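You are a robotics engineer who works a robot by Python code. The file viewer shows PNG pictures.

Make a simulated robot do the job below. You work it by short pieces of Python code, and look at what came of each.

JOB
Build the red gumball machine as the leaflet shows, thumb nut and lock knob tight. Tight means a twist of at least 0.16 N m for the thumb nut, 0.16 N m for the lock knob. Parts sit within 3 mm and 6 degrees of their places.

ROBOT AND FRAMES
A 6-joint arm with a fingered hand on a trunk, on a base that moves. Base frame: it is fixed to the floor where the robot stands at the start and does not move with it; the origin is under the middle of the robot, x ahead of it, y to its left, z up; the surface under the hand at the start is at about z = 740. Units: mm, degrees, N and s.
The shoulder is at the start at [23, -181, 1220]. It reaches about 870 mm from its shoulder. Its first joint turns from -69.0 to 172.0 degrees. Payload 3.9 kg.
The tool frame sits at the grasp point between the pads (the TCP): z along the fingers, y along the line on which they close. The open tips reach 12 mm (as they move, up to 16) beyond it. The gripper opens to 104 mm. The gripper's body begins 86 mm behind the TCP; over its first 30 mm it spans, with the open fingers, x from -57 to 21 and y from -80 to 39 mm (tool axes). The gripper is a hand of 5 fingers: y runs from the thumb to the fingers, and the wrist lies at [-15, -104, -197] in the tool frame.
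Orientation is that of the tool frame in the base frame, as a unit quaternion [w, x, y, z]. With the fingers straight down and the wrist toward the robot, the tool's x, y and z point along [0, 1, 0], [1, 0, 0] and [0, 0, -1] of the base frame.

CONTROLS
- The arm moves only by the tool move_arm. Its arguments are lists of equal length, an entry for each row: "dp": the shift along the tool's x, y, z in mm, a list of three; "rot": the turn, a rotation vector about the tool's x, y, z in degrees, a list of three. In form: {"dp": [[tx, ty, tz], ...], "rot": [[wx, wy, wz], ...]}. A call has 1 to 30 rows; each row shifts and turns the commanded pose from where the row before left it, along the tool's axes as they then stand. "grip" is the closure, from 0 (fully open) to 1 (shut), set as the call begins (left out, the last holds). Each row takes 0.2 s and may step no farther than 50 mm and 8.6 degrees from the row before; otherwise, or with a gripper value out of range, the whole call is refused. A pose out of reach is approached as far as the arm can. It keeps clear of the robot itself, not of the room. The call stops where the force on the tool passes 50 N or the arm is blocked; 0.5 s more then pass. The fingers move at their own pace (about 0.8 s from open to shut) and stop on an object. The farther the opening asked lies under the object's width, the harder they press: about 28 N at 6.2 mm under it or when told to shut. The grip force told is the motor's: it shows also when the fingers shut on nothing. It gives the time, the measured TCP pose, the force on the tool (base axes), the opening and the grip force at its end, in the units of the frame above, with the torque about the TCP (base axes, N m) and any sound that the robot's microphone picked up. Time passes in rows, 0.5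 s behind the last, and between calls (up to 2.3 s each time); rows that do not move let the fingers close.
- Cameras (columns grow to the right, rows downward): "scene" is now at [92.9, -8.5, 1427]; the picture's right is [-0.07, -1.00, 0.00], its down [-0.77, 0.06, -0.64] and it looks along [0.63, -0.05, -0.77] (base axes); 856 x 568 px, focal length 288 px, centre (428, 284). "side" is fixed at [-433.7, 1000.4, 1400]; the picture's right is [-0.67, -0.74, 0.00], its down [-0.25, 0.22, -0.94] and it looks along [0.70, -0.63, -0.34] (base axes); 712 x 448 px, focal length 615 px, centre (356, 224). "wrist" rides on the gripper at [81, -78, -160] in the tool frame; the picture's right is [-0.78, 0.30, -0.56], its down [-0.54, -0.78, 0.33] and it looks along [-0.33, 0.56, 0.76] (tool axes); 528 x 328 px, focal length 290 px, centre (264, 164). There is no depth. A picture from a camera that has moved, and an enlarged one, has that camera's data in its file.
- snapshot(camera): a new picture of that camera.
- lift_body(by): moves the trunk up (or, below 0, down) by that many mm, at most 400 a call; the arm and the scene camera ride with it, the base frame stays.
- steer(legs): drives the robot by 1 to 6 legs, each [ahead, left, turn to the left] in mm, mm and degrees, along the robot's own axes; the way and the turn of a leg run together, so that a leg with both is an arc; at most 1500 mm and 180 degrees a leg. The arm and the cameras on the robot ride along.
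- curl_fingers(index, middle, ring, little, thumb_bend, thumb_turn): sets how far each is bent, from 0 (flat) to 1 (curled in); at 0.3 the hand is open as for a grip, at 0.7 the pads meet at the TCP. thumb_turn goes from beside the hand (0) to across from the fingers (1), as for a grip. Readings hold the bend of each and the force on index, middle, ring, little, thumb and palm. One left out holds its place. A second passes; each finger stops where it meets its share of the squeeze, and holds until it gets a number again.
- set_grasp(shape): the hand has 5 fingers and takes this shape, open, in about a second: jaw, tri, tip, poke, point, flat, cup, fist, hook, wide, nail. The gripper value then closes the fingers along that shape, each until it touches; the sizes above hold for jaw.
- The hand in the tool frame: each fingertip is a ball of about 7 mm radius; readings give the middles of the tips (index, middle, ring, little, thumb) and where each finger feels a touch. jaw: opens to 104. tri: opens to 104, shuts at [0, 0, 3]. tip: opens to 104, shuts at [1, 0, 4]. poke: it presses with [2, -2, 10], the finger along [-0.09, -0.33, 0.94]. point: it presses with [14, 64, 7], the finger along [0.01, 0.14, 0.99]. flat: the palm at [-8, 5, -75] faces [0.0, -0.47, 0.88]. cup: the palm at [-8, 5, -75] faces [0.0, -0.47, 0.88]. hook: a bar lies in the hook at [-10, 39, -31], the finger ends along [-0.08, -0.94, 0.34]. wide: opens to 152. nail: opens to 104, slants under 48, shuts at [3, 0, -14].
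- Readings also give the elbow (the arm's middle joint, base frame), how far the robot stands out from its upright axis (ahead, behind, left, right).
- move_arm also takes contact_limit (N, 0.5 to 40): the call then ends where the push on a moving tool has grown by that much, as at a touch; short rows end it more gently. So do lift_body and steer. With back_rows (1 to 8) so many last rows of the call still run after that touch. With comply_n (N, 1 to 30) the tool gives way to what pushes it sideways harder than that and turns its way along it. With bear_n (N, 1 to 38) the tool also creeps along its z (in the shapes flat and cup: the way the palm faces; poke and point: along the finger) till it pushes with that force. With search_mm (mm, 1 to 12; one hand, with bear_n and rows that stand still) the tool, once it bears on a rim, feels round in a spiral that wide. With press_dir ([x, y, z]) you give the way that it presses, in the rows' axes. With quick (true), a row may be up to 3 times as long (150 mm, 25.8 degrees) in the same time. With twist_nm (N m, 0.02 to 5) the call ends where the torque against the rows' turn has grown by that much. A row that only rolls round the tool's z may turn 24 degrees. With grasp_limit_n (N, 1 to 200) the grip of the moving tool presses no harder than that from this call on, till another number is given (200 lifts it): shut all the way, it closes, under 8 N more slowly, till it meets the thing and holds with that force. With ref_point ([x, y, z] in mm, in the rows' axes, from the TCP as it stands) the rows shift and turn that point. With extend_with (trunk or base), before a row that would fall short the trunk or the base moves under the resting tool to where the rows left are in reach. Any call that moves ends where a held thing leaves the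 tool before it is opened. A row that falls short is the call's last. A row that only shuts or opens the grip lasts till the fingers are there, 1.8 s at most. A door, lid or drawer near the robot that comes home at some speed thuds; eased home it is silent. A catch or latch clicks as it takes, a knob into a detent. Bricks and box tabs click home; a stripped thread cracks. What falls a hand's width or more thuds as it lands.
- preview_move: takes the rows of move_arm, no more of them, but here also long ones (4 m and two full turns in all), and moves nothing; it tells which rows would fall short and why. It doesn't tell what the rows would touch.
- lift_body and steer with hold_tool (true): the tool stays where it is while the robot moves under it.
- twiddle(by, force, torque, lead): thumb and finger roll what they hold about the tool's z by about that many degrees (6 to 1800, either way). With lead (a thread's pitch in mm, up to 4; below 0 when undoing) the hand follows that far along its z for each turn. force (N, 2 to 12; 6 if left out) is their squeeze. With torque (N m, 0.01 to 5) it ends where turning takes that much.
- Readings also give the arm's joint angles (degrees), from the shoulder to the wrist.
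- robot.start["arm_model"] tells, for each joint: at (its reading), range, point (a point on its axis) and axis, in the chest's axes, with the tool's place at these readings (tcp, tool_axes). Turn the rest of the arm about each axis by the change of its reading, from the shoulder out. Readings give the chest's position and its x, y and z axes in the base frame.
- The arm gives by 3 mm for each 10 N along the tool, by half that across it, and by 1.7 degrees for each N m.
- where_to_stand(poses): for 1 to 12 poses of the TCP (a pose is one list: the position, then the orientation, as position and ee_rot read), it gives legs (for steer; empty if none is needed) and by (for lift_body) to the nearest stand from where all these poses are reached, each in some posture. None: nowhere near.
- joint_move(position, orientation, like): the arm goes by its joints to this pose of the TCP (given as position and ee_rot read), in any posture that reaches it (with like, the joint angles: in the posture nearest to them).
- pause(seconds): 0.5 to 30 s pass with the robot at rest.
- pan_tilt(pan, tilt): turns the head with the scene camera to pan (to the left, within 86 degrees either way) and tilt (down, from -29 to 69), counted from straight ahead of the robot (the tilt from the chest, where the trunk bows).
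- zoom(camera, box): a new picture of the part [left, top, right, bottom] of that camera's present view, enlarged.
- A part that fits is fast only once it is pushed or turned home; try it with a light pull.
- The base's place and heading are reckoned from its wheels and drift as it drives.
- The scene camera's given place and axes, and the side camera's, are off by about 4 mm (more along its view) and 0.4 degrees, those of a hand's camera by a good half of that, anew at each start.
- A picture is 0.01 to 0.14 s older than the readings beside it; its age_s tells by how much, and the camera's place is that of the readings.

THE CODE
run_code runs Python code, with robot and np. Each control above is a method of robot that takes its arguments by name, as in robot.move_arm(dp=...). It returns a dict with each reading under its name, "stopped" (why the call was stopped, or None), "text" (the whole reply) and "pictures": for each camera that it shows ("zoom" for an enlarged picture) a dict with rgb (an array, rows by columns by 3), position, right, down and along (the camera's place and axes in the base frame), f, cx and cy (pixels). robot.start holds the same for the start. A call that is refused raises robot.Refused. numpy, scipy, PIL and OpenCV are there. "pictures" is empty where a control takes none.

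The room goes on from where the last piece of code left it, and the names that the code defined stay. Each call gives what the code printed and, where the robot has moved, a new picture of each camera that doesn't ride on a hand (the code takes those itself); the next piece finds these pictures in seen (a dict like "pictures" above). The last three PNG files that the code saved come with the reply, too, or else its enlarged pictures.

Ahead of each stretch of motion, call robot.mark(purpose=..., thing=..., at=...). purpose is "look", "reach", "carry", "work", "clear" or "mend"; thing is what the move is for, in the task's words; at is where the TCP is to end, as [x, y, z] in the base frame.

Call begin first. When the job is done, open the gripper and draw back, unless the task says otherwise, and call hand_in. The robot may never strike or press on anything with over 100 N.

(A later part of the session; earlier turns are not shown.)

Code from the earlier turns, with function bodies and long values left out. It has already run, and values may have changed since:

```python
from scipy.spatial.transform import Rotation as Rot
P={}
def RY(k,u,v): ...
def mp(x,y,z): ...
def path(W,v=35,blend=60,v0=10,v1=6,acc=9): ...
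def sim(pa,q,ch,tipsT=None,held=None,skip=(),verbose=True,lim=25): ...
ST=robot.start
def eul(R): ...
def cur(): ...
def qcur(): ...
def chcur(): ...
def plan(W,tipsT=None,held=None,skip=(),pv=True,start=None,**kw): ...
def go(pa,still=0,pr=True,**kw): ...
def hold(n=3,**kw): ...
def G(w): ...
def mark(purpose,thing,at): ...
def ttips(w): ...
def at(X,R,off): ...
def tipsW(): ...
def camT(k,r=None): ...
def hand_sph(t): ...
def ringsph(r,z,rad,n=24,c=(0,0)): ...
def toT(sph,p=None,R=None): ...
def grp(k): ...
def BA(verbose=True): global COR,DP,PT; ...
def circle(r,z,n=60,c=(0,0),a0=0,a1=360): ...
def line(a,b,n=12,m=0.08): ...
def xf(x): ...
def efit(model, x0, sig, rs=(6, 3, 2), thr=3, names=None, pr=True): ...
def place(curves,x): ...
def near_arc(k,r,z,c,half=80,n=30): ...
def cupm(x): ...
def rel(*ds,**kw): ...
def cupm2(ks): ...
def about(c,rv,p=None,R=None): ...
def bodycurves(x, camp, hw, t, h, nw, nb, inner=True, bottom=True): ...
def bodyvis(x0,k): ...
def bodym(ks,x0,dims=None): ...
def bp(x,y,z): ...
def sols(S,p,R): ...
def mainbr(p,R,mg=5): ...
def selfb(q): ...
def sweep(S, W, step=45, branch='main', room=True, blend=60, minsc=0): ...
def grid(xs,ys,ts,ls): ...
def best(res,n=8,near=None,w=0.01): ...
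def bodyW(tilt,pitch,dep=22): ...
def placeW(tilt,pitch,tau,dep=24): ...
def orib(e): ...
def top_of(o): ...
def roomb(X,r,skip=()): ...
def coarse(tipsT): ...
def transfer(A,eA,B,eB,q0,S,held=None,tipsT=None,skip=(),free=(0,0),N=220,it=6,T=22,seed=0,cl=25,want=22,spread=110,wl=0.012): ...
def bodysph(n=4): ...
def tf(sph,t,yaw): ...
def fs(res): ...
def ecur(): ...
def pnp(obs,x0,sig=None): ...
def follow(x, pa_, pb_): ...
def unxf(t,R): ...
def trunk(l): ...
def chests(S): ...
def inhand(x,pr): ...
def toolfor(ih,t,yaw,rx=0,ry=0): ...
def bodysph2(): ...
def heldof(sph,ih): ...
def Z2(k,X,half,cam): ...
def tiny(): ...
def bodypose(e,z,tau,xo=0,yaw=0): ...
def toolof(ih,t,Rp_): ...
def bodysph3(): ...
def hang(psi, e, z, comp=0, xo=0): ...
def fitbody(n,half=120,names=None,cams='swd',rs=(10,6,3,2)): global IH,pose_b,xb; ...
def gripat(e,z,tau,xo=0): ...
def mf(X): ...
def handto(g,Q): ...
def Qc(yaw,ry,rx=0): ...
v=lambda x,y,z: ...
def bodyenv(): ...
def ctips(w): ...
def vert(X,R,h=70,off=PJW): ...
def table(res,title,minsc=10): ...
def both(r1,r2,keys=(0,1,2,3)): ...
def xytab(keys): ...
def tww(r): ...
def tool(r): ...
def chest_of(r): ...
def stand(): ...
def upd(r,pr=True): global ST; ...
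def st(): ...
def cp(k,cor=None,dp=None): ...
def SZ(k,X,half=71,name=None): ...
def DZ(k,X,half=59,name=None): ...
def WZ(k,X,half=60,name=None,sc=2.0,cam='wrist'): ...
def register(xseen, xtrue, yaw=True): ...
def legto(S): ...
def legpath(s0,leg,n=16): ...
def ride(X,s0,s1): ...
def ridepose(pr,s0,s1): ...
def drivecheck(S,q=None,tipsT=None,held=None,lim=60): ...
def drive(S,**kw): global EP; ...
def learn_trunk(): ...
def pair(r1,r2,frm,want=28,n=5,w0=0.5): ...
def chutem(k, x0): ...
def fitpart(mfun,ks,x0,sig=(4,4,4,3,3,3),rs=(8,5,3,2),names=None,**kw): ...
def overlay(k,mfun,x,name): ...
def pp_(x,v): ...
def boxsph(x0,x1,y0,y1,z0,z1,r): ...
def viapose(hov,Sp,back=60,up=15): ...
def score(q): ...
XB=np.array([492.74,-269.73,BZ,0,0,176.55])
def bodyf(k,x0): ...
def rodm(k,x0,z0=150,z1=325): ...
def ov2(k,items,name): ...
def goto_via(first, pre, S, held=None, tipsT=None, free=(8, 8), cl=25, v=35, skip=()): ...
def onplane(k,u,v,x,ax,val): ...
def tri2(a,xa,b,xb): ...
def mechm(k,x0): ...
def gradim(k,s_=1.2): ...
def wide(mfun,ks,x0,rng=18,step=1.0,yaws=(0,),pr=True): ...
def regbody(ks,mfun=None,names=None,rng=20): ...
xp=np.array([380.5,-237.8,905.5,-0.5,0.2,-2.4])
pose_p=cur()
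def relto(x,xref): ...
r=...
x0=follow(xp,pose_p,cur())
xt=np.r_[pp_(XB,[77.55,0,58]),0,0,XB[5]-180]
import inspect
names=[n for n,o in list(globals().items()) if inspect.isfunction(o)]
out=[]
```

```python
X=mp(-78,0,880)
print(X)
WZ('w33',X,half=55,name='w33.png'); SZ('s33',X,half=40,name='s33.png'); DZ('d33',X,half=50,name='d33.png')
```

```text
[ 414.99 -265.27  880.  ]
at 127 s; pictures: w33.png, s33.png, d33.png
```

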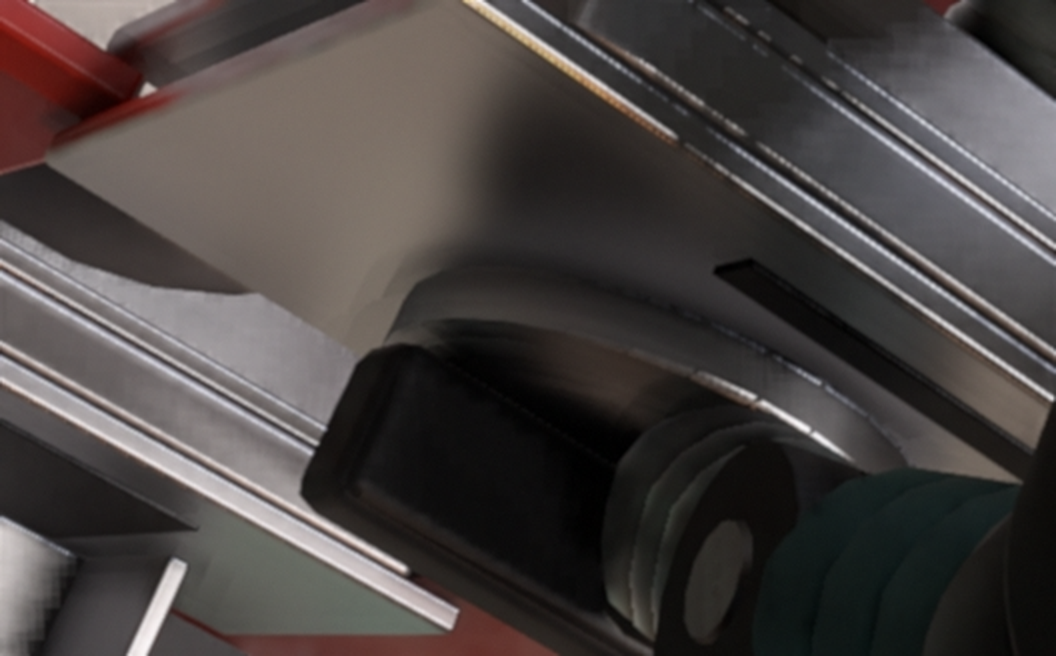

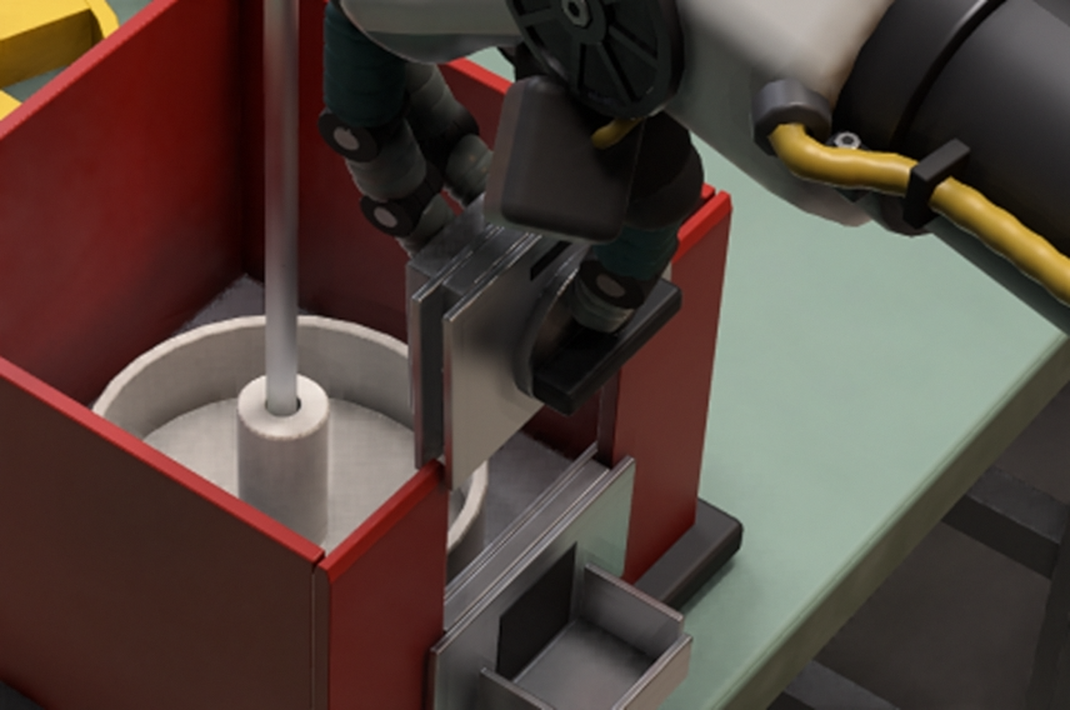

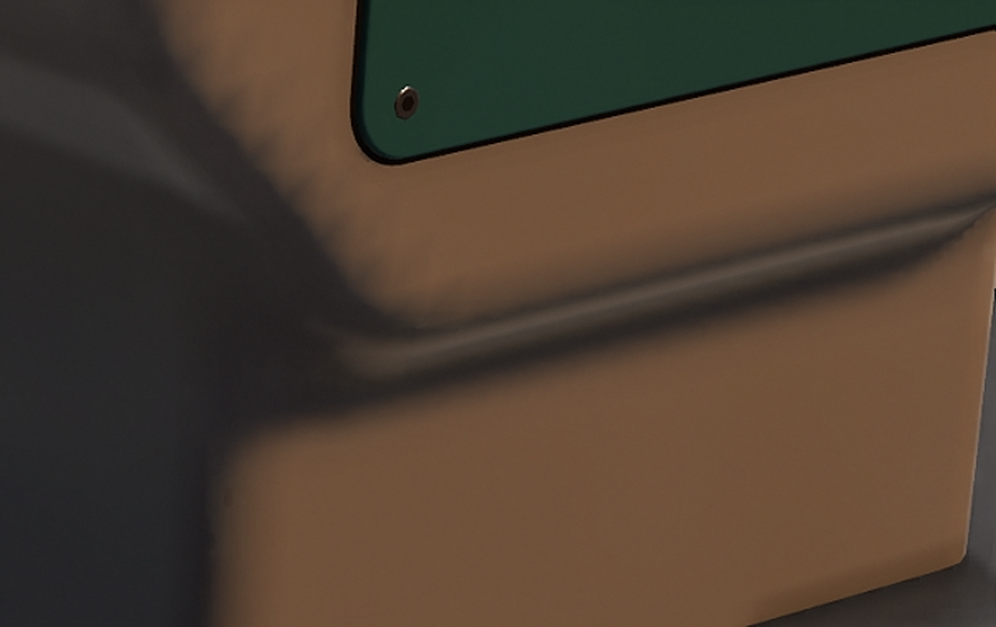

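```python
X=mp(-77.5,38,876)
WZ('w34',X,half=28,name='w34.png'); SZ('s34',X,half=14,name='s34.png')
xm=follow(xp,pose_p,cur()); print(xm, mf(xm[:3]))
try:
    xm2=fitpart(mechm,['w32','s32'],xm,sig=(3,3,3,2,2,2),rs=(4,3,2)); print(xm2,mf(xm2[:3]))
    xb2=fitpart(bodyf,['w32','s32'],np.array(XB,float),(3,3,.01,.01,.01,1),rs=(3,2,2)); print(xb2)
except Exception as e: print(e)
```

```text
[ 413.23 -266.25  872.7    -0.33    0.28   -3.38] [-79.7   -1.09 872.7 ]
fit [ 415.41 -271.46  867.72   -3.69    0.49   -4.85] sd [0.21 0.28 0.46 0.35 0.14 0.2 ] n 84 inl 0.85
[ 415.41 -271.46  867.72   -3.69    0.49   -4.85] [-77.2   -6.15 867.72]
fit [ 492.69 -269.74  755.     -0.     -0.    176.53] sd [0.08 0.08 0.01 0.01 0.01 0.08] n 114 inl 0.52
[ 492.69 -269.74  755.     -0.     -0.    176.53]
at 127 s; pictures: w34.png, s34.png
```

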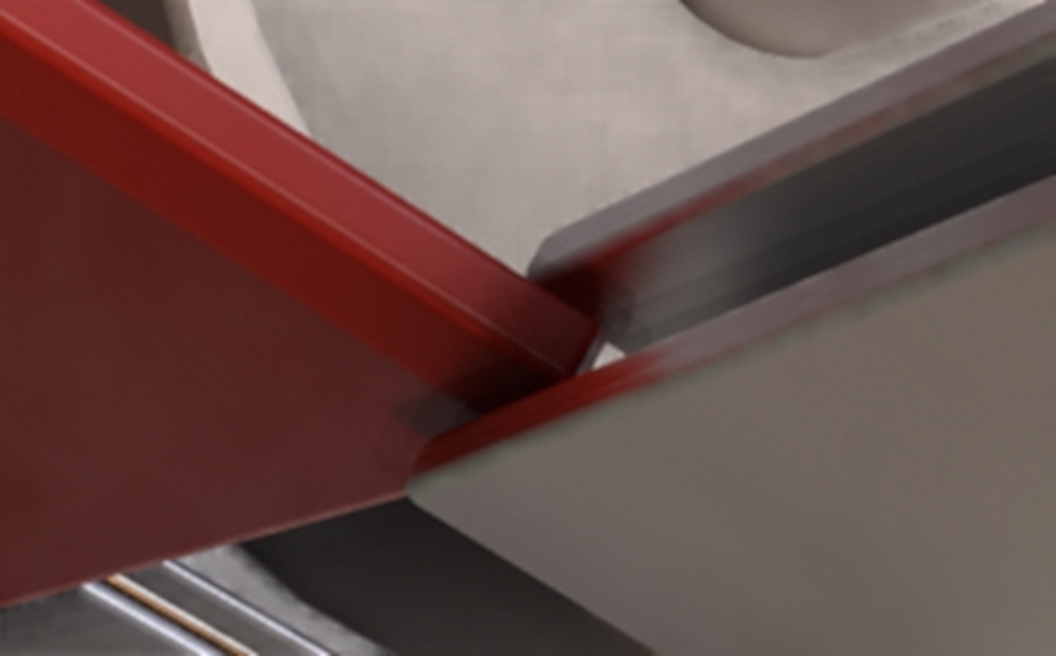

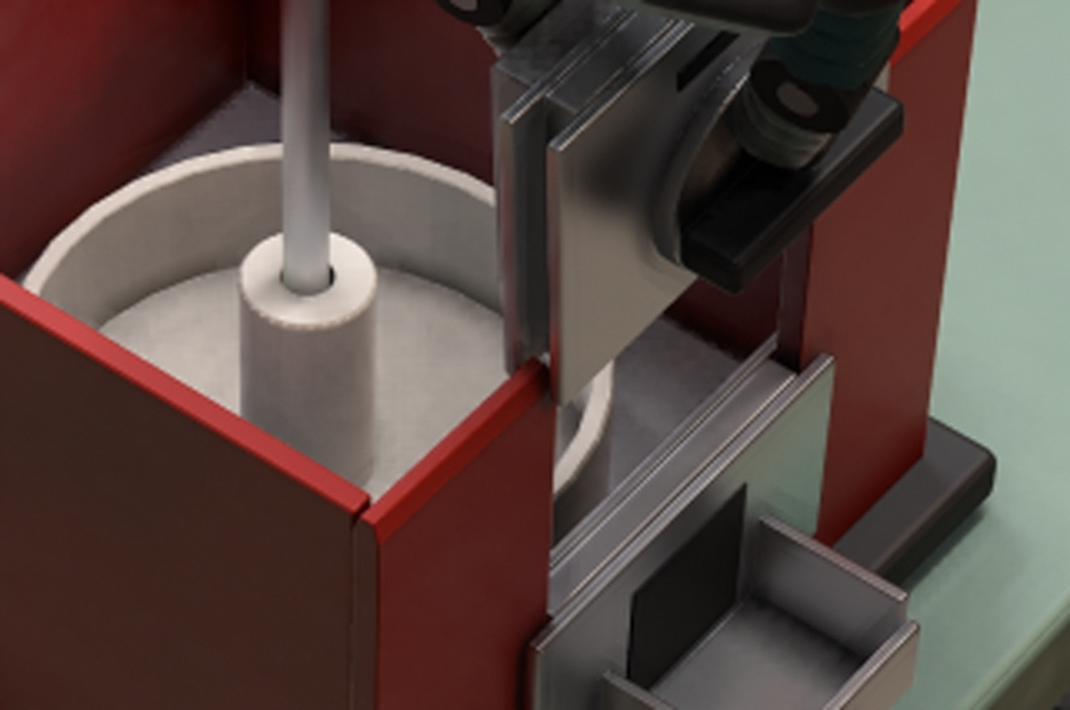

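```python
X=mp(-78,0,895)
WZ('w35',X,half=95,name='w35.png'); SZ('s35',X,half=45,name='s35.png')
ov2('w35',[(mechm,xm2),(bodyf,np.array(XB,float))],'o1.png'); ov2('s35',[(mechm,xm2),(bodyf,np.array(XB,float))],'o2.png')
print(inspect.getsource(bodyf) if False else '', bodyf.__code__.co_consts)
print(ST['fingertips'], tipsW())
```

```text
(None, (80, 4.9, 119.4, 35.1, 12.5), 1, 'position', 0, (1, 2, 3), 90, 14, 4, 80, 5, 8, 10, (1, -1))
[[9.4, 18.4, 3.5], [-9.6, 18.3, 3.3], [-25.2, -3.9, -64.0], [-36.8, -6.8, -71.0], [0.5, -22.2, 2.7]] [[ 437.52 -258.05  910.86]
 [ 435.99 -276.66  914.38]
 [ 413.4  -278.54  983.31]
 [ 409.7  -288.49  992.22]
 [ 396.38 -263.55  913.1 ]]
at 127 s; pictures: s35.png, o1.png, o2.png
```

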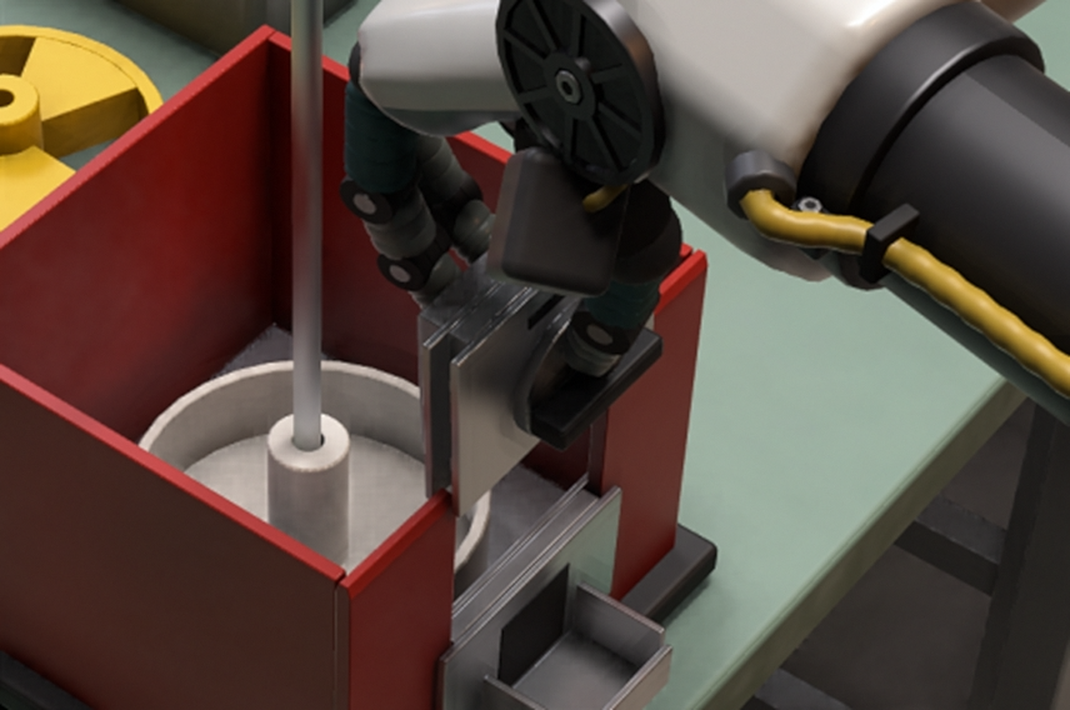

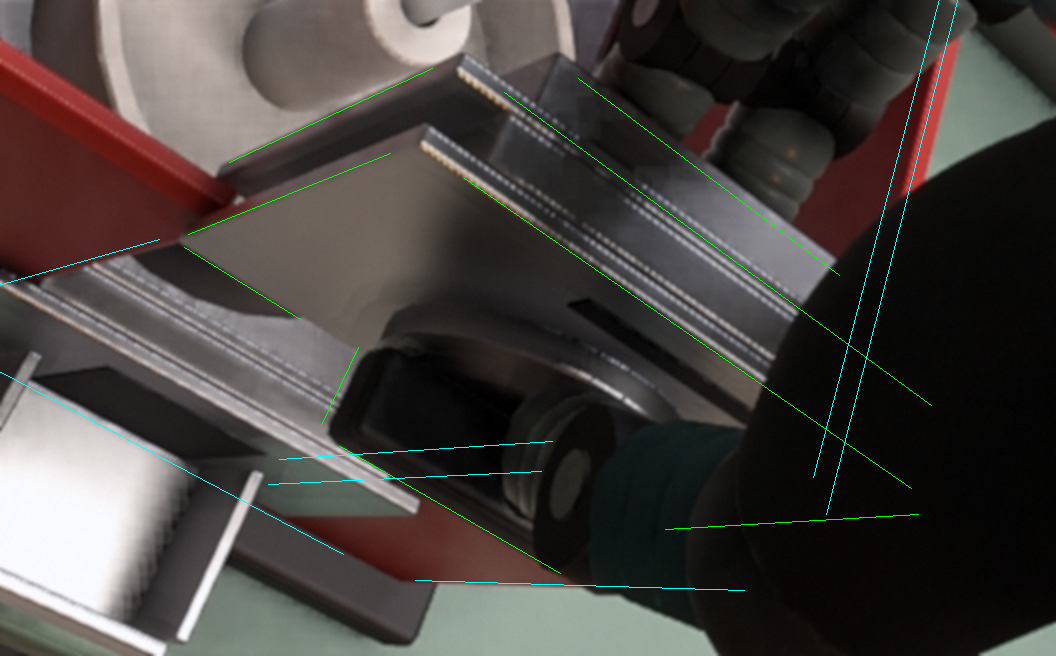

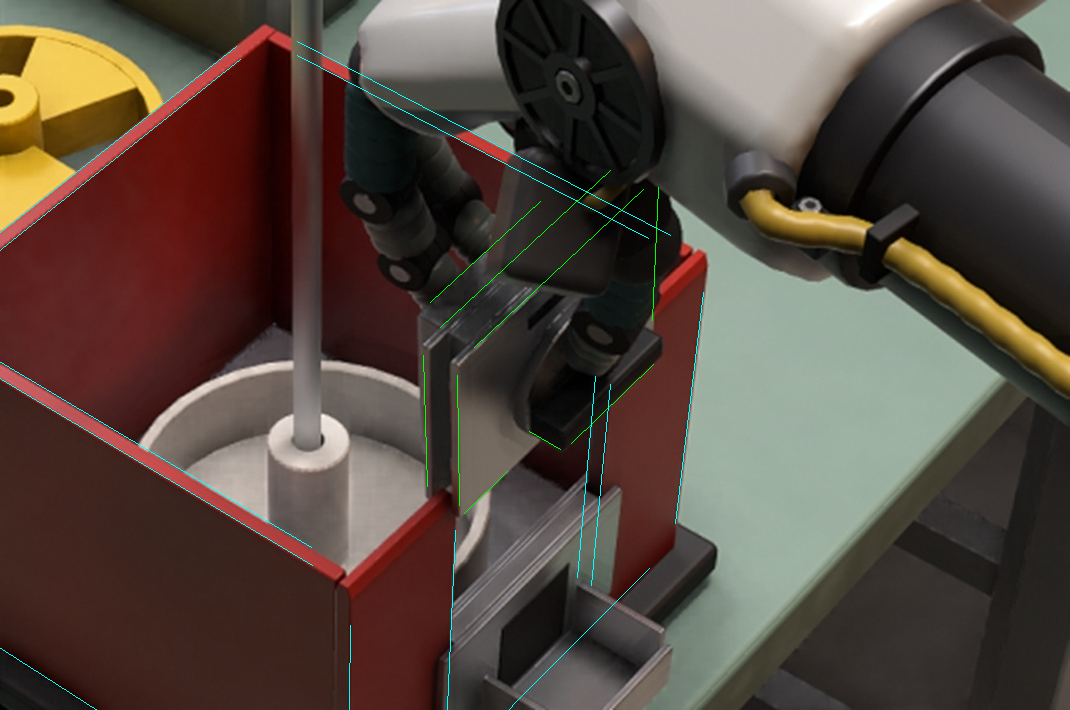

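```python
import cv2
from PIL import Image
def samecam(k,kref):
    a=P[k];b=P[kref]; s_=b['f']/a['f']
    Mx=np.array([[s_,0,b['cx']-s_*a['cx']],[0,s_,b['cy']-s_*a['cy']]])
    return cv2.warpAffine(a['rgb'],Mx,(b['rgb'].shape[1],b['rgb'].shape[0]),flags=cv2.INTER_CUBIC)
ims=[samecam(k,'w35') for k in ['w29','w30','w31','w35']]
im=np.vstack([np.hstack(ims[:2]),np.hstack(ims[2:])])
Image.fromarray(im).resize((1584,984),Image.BICUBIC).save('cmp.png')
```

```text
at 127 s; pictures: cmp.png
```

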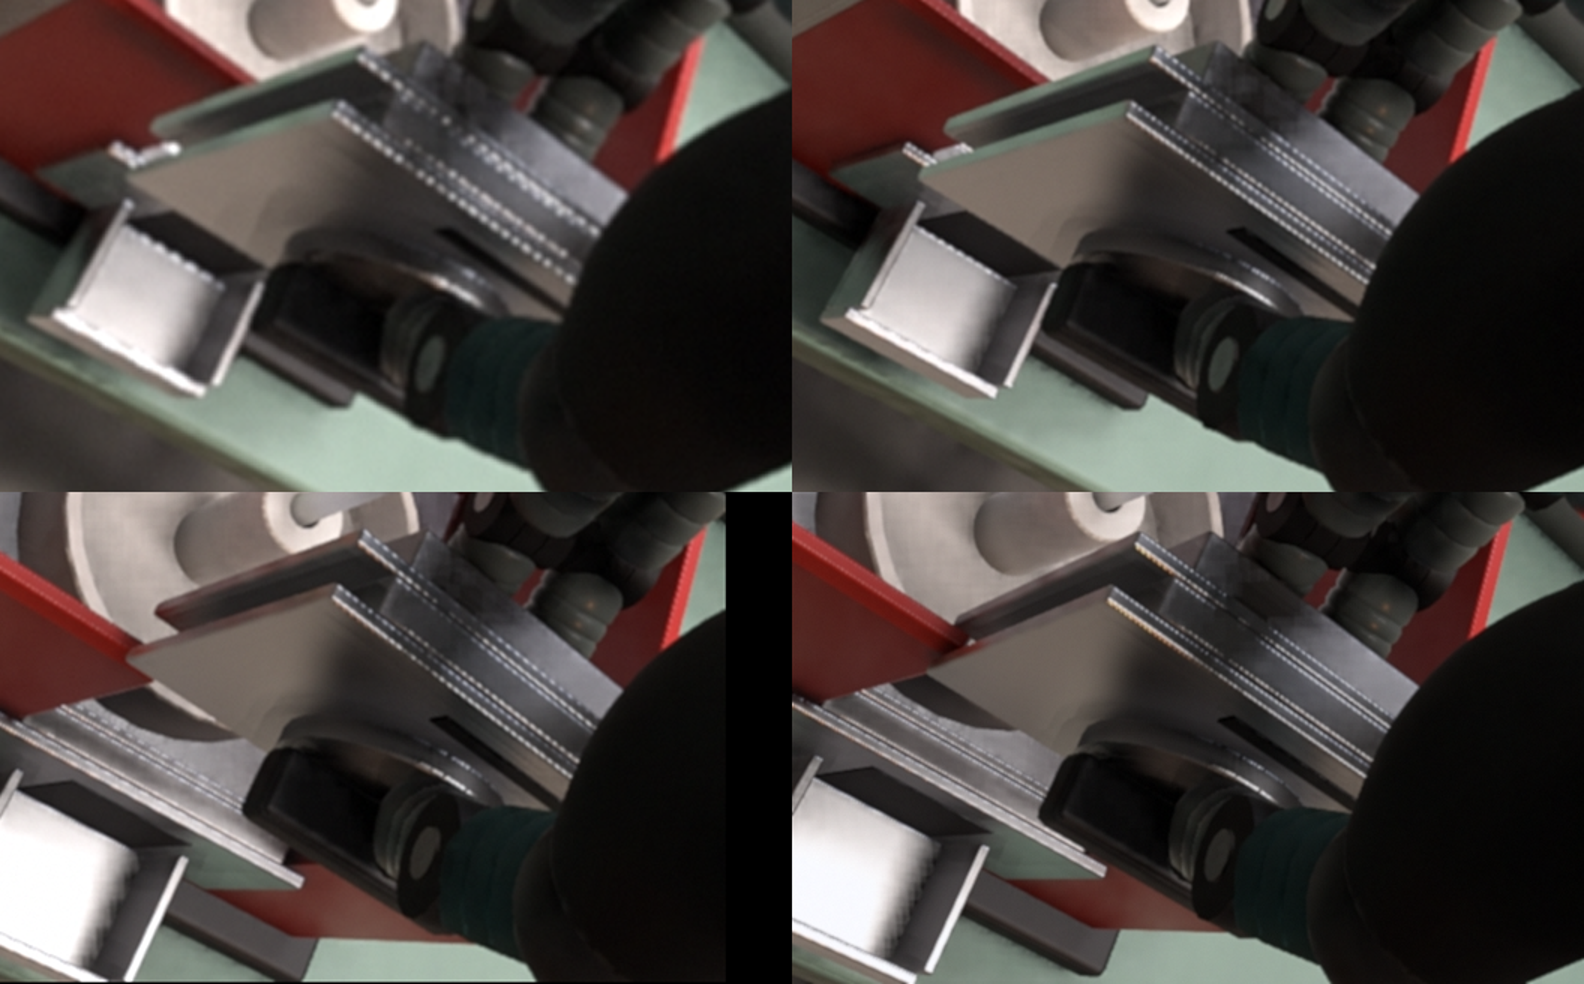

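```python
def onm(k,u,v_,xm_,sc=2.0):
    o,d_=RY(k,u/sc,v_/sc) if False else (None,None)
    return None
import types
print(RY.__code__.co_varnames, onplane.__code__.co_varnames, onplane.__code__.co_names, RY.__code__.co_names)
XM=[492.74,-269.73,0,0,0,-3.45]
def rayk(k,u,v_,sc):
    c=cp(k); d_=c['right']*(u/sc-c['cx'])/c['f']+c['down']*(v_/sc-c['cy'])/c['f']+c['along']; return np.array(c['position']),d_/np.linalg.norm(d_)
def onM(k,u,v_,ax,val,sc=2.0):
    o,d_=rayk(k,u,v_,sc); t,R=xf(XM); o=R.T@(o-t); d_=R.T@d_; return (o+d_*(val-o[ax])/d_[ax]).round(1)
print('wall top end inner',onM('w34',598,325,2,874.6),'outer',onM('w34',572,375,2,874.6))
print('back BL',onM('w34',533,272,0,-74.4),'core',onM('w34',622,345,0,-74.4),'front BL outer',onM('w34',408,488,0,-83),'inner',onM('w34',425,440,0,-80.6))
print('front TL',onM('w35',421,146,0,-83),onM('w35',428,124,0,-80.6),'back TL',onM('w35',458,68,0,-74.4),onM('w35',463,52,0,-72))
print('front top edge far',onM('w35',765,383,0,-83),'bottom edge',onM('w35',352,352,0,-83),onM('w34',650,645,0,-83))
print('scene: front BL',onM('s35',458,516,0,-83,1.25),'TL',onM('s35',457,365,0,-83,1.25))
```

```text
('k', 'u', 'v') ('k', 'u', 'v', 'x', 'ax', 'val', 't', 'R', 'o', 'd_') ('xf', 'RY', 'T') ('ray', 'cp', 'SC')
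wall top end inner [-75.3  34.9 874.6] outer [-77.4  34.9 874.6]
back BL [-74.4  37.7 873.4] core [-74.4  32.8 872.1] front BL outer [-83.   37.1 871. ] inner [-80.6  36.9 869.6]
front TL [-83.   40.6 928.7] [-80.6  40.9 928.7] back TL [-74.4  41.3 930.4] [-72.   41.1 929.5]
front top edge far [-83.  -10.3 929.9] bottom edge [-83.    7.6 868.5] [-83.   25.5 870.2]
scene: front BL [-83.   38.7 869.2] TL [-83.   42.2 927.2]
at 127 s; pictures: none, as the robot has not moved
```

```python
print('core top left front',onM('w35',497,143,0,-80.6),'back',onM('w35',515,108,0,-74.4))
print('chute plate L',onM('s35',441,655,0,-83,1.25),'R',onM('s35',621,489,0,-83,1.25), 'wrist R',onM('w35',420,512,0,-83))
print('scene mech right edge', onM('s35',654,318,0,-83,1.25), onM('s35',660,298,0,-83,1.25))
x31=fitpart(mechm,['w31'],follow(xp,pose_p,(np.array([420.1,-264.4,921.9]),cur()[1])),sig=(1,1,1,2,2,2),rs=(6,4,3,2)); print(mf(x31[:3]),x31[3:])
x35=fitpart(mechm,['w35'],xm,sig=(1,1,1,2,2,2),rs=(6,4,3,2)); print(mf(x35[:3]),x35[3:])
X=mp(-78,-38,878)
SZ('s36',X,half=20,name='s36.png')
ov2('w35',[(mechm,x35)],'o1.png')
```

```text
core top left front [-80.6  35.7 933.9] back [-74.4  33.7 930.8]
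chute plate L [-83.   43.6 817.7] R [-83.  -41.3 813.5] wrist R [-83.  -41.7 819. ]
scene mech right edge [-83.  -49.6 874.7] [-83.  -51.6 880.7]
fit [ 415.64 -264.62  878.01   -0.51   -0.57   -4.86] sd [0.15 0.25 0.39 0.25 0.13 0.18] n 51 inl 0.82
[-77.38   0.69 878.01] [-0.51 -0.57 -4.86]
fit [ 414.14 -269.77  873.05   -4.31   -0.3    -4.63] sd [0.15 0.22 0.38 0.24 0.11 0.17] n 49 inl 0.76
[-78.57  -4.55 873.05] [-4.31 -0.3  -4.63]
at 127 s; pictures: s36.png, o1.png
```

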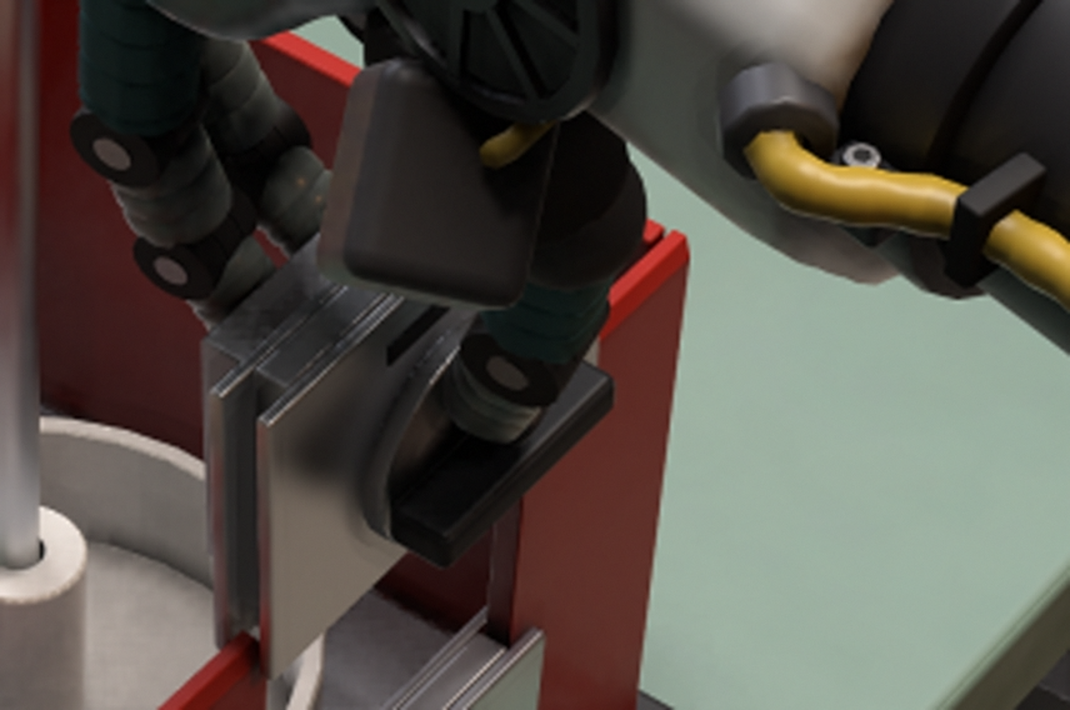

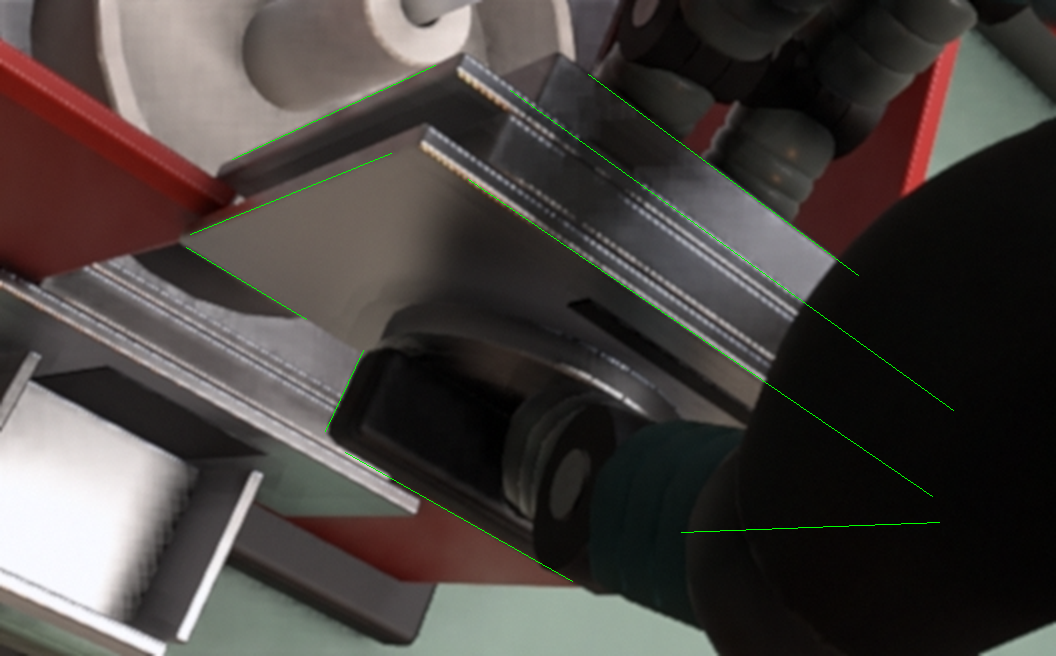

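```python
xe=np.array(x35,float); xe[5]=-4.8; xe[3]=-4.0
IH=inhand(xe,cur())
p1,R1=toolfor(IH,mp(-77.5,0,877.2),-3.45)
print(p1-cur()[0],eul(R1))
p0,R0=cur()
mark('mend','coin mechanism',p1)
pa=path([cur(),(p0+[0,0,2.5],R0),(p1,R1)],v=6,blend=2,v0=4,v1=4)
print(len(pa[0]))
r=go(pa,still=1)
X=mp(-78,0,895)
WZ('w37',X,half=95); SZ('s37',X,half=45)
x0=follow(xe,(p0,R0),cur()); print('follow',mf(x0[:3]),x0[3:])
x37=fitpart(mechm,['w37'],x0,sig=(1,1,1,2,2,2),rs=(6,4,3,2)); print(mf(x37[:3]),x37[3:])
x37b=fitpart(mechm,['w37','s37'],x0,sig=(1,1,1,2,2,2),rs=(6,4,3,2)); print(mf(x37b[:3]),x37b[3:])
ov2('w37',[(mechm,x37)],'o1.png'); ov2('s37',[(mechm,x37)],'o2.png')
```

```text
[1.53 1.58 4.34] [-3.02 -6.1  -0.45]
6
t 129.2 p [ 420.  -264.   917.5] ytp [-3.3 -5.8 -0.3] F [0.1, 0.1, -1.5] M [-0.02, -0.01, 0.04] w 24.0 ff [8.7, 9.4, 0.0, 0.0, 18.0, 0.0]  
follow [-77.37  -0.03 874.44] [ 0.32 -0.19 -3.69]
fit [ 415.06 -262.75  872.23    3.23    0.62   -3.15] sd [0.13 0.19 0.33 0.24 0.11 0.15] n 50 inl 0.90
[-78.08   2.52 872.23] [ 3.23  0.62 -3.15]
fit [ 416.48 -263.92  873.55    1.95   -0.51   -2.89] sd [0.15 0.2  0.35 0.27 0.19 0.14] n 84 inl 0.57
[-76.59   1.44 873.55] [ 1.95 -0.51 -2.89]
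at 129 s; pictures: scene, side, o1.png, o2.png
```

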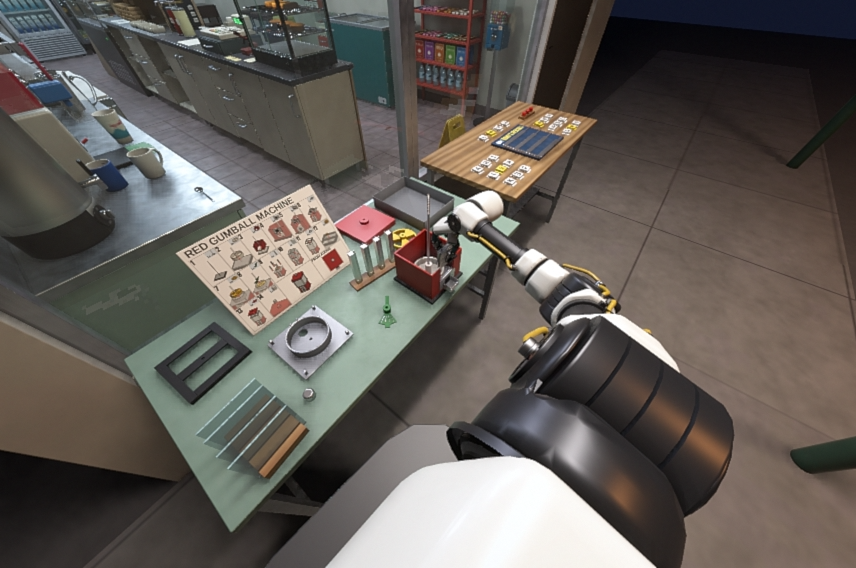

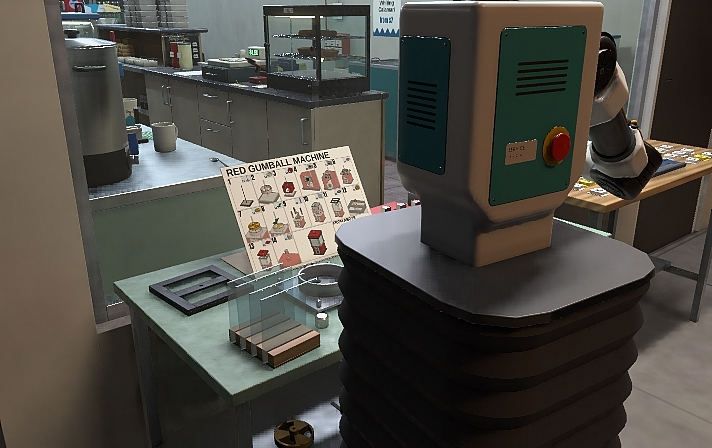

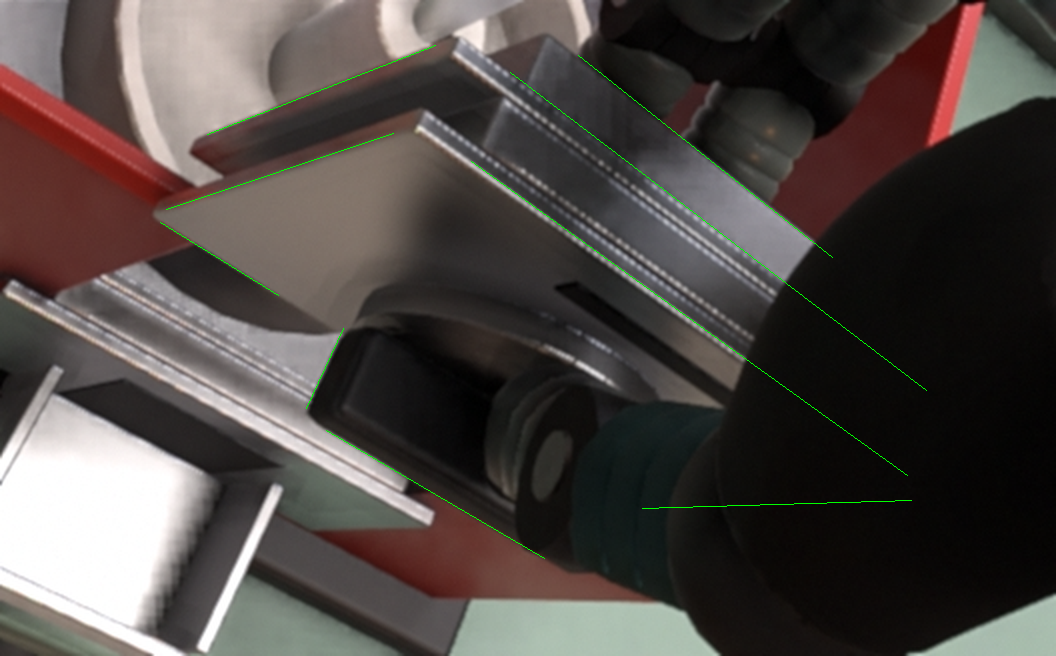

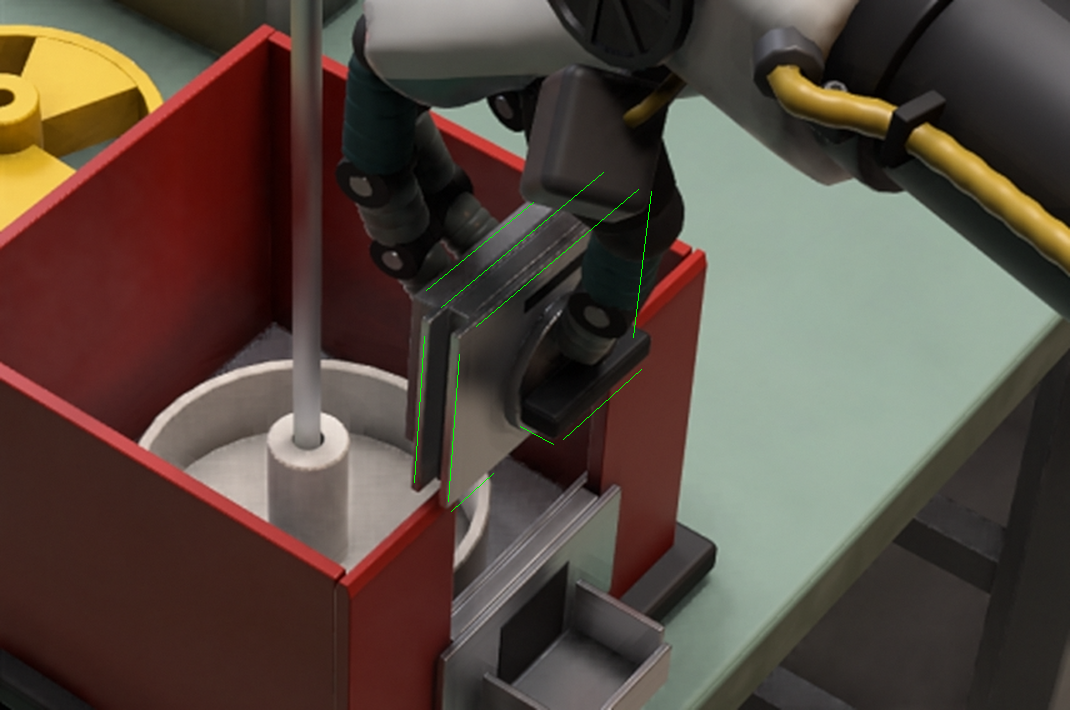

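```python
p0,R0=cur()
Q=Rot.from_rotvec(np.radians(-2.6)*v(1,0,0)).as_matrix()
mark('carry','coin mechanism',p0+[0,0,-60])
pa=path([(p0,R0),(p0+[0,0,-1.0]+v(0,0.2,0),Q@R0),(p0+[0,0,-14]+v(0,0.2,0),Q@R0)],v=4,blend=1,v0=3,v1=4)
print(len(pa[0]))
r=go(pa,contact_limit=5)
WZ('w38',mp(-78,0,890),half=95,name='w38.png'); SZ('s38',mp(-78,0,890),half=45,name='s38.png')
```

```text
8
t 131.1 p [ 421.5 -265.   904.4] ytp [-3.2 -8.1 -0.2] F [-0.2, 0.7, -1.5] M [-0.01, -0.03, 0.0] w 23.9 ff [8.6, 9.6, 0.0, 0.1, 18.2, 0.1]
at 131 s; pictures: scene, side, w38.png, s38.png
```

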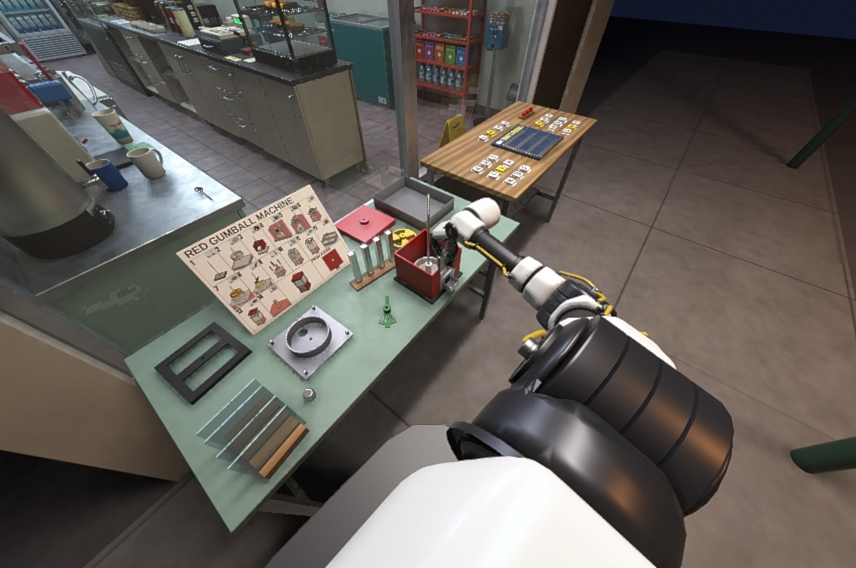

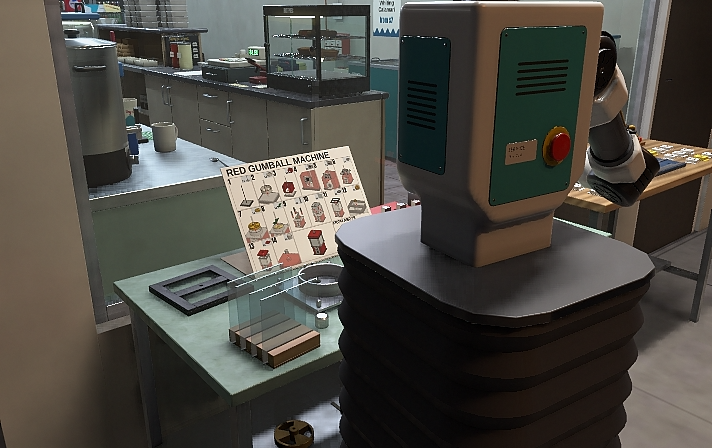

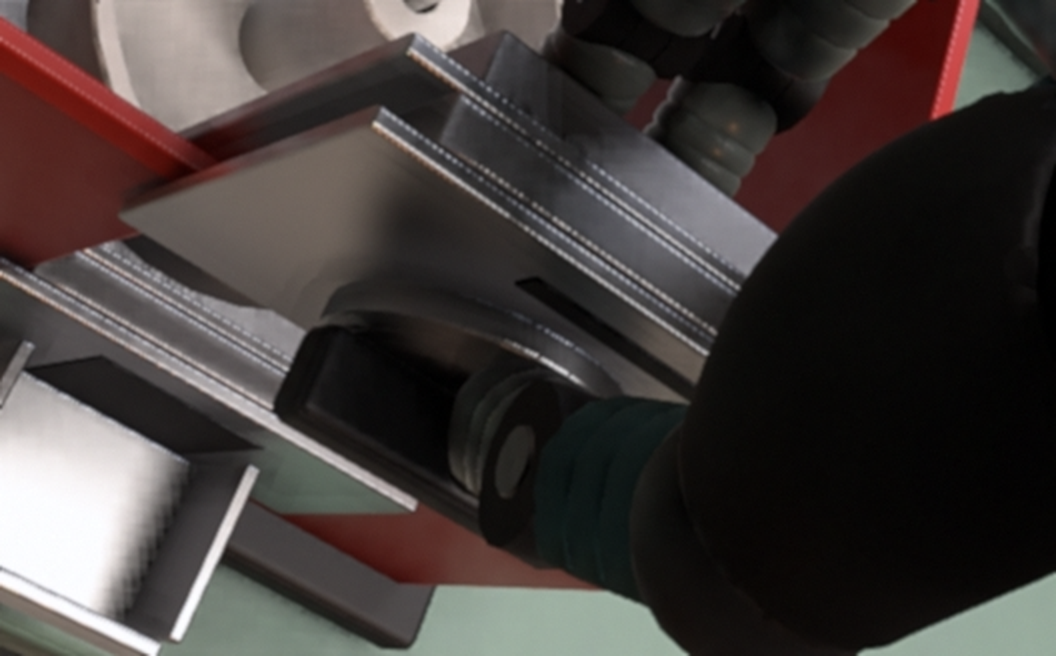

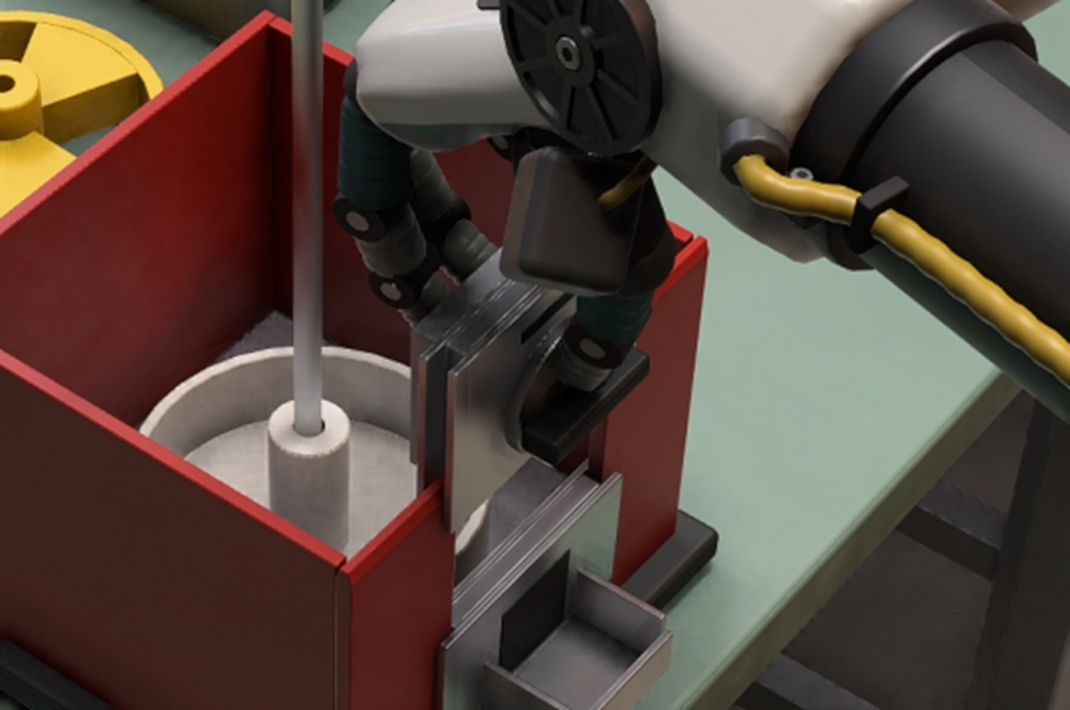

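```python
p0,R0=cur()
r=go(rel((0,0,-44),(0,0,-8),v=5,v0=5,v1=3,blend=0),contact_limit=6)
WZ('w39',mp(-78,0,850),half=95,name='w39.png'); SZ('s39',mp(-78,0,850),half=45,name='s39.png')
```

```text
t 134.1 p [ 419.4 -263.   858. ] ytp [-3.3 -8.1 -0.1] F [-1.6, -0.7, 0.2] M [-0.02, -0.03, -0.07] w 23.3 ff [9.1, 9.0, 0.0, 0.0, 19.4, 0.1] STOP:stopped in row 11: the force on the tool changed by as much as was asked; the commanded pose now lies on the r
at 134 s; pictures: scene, side, w39.png, s39.png
```

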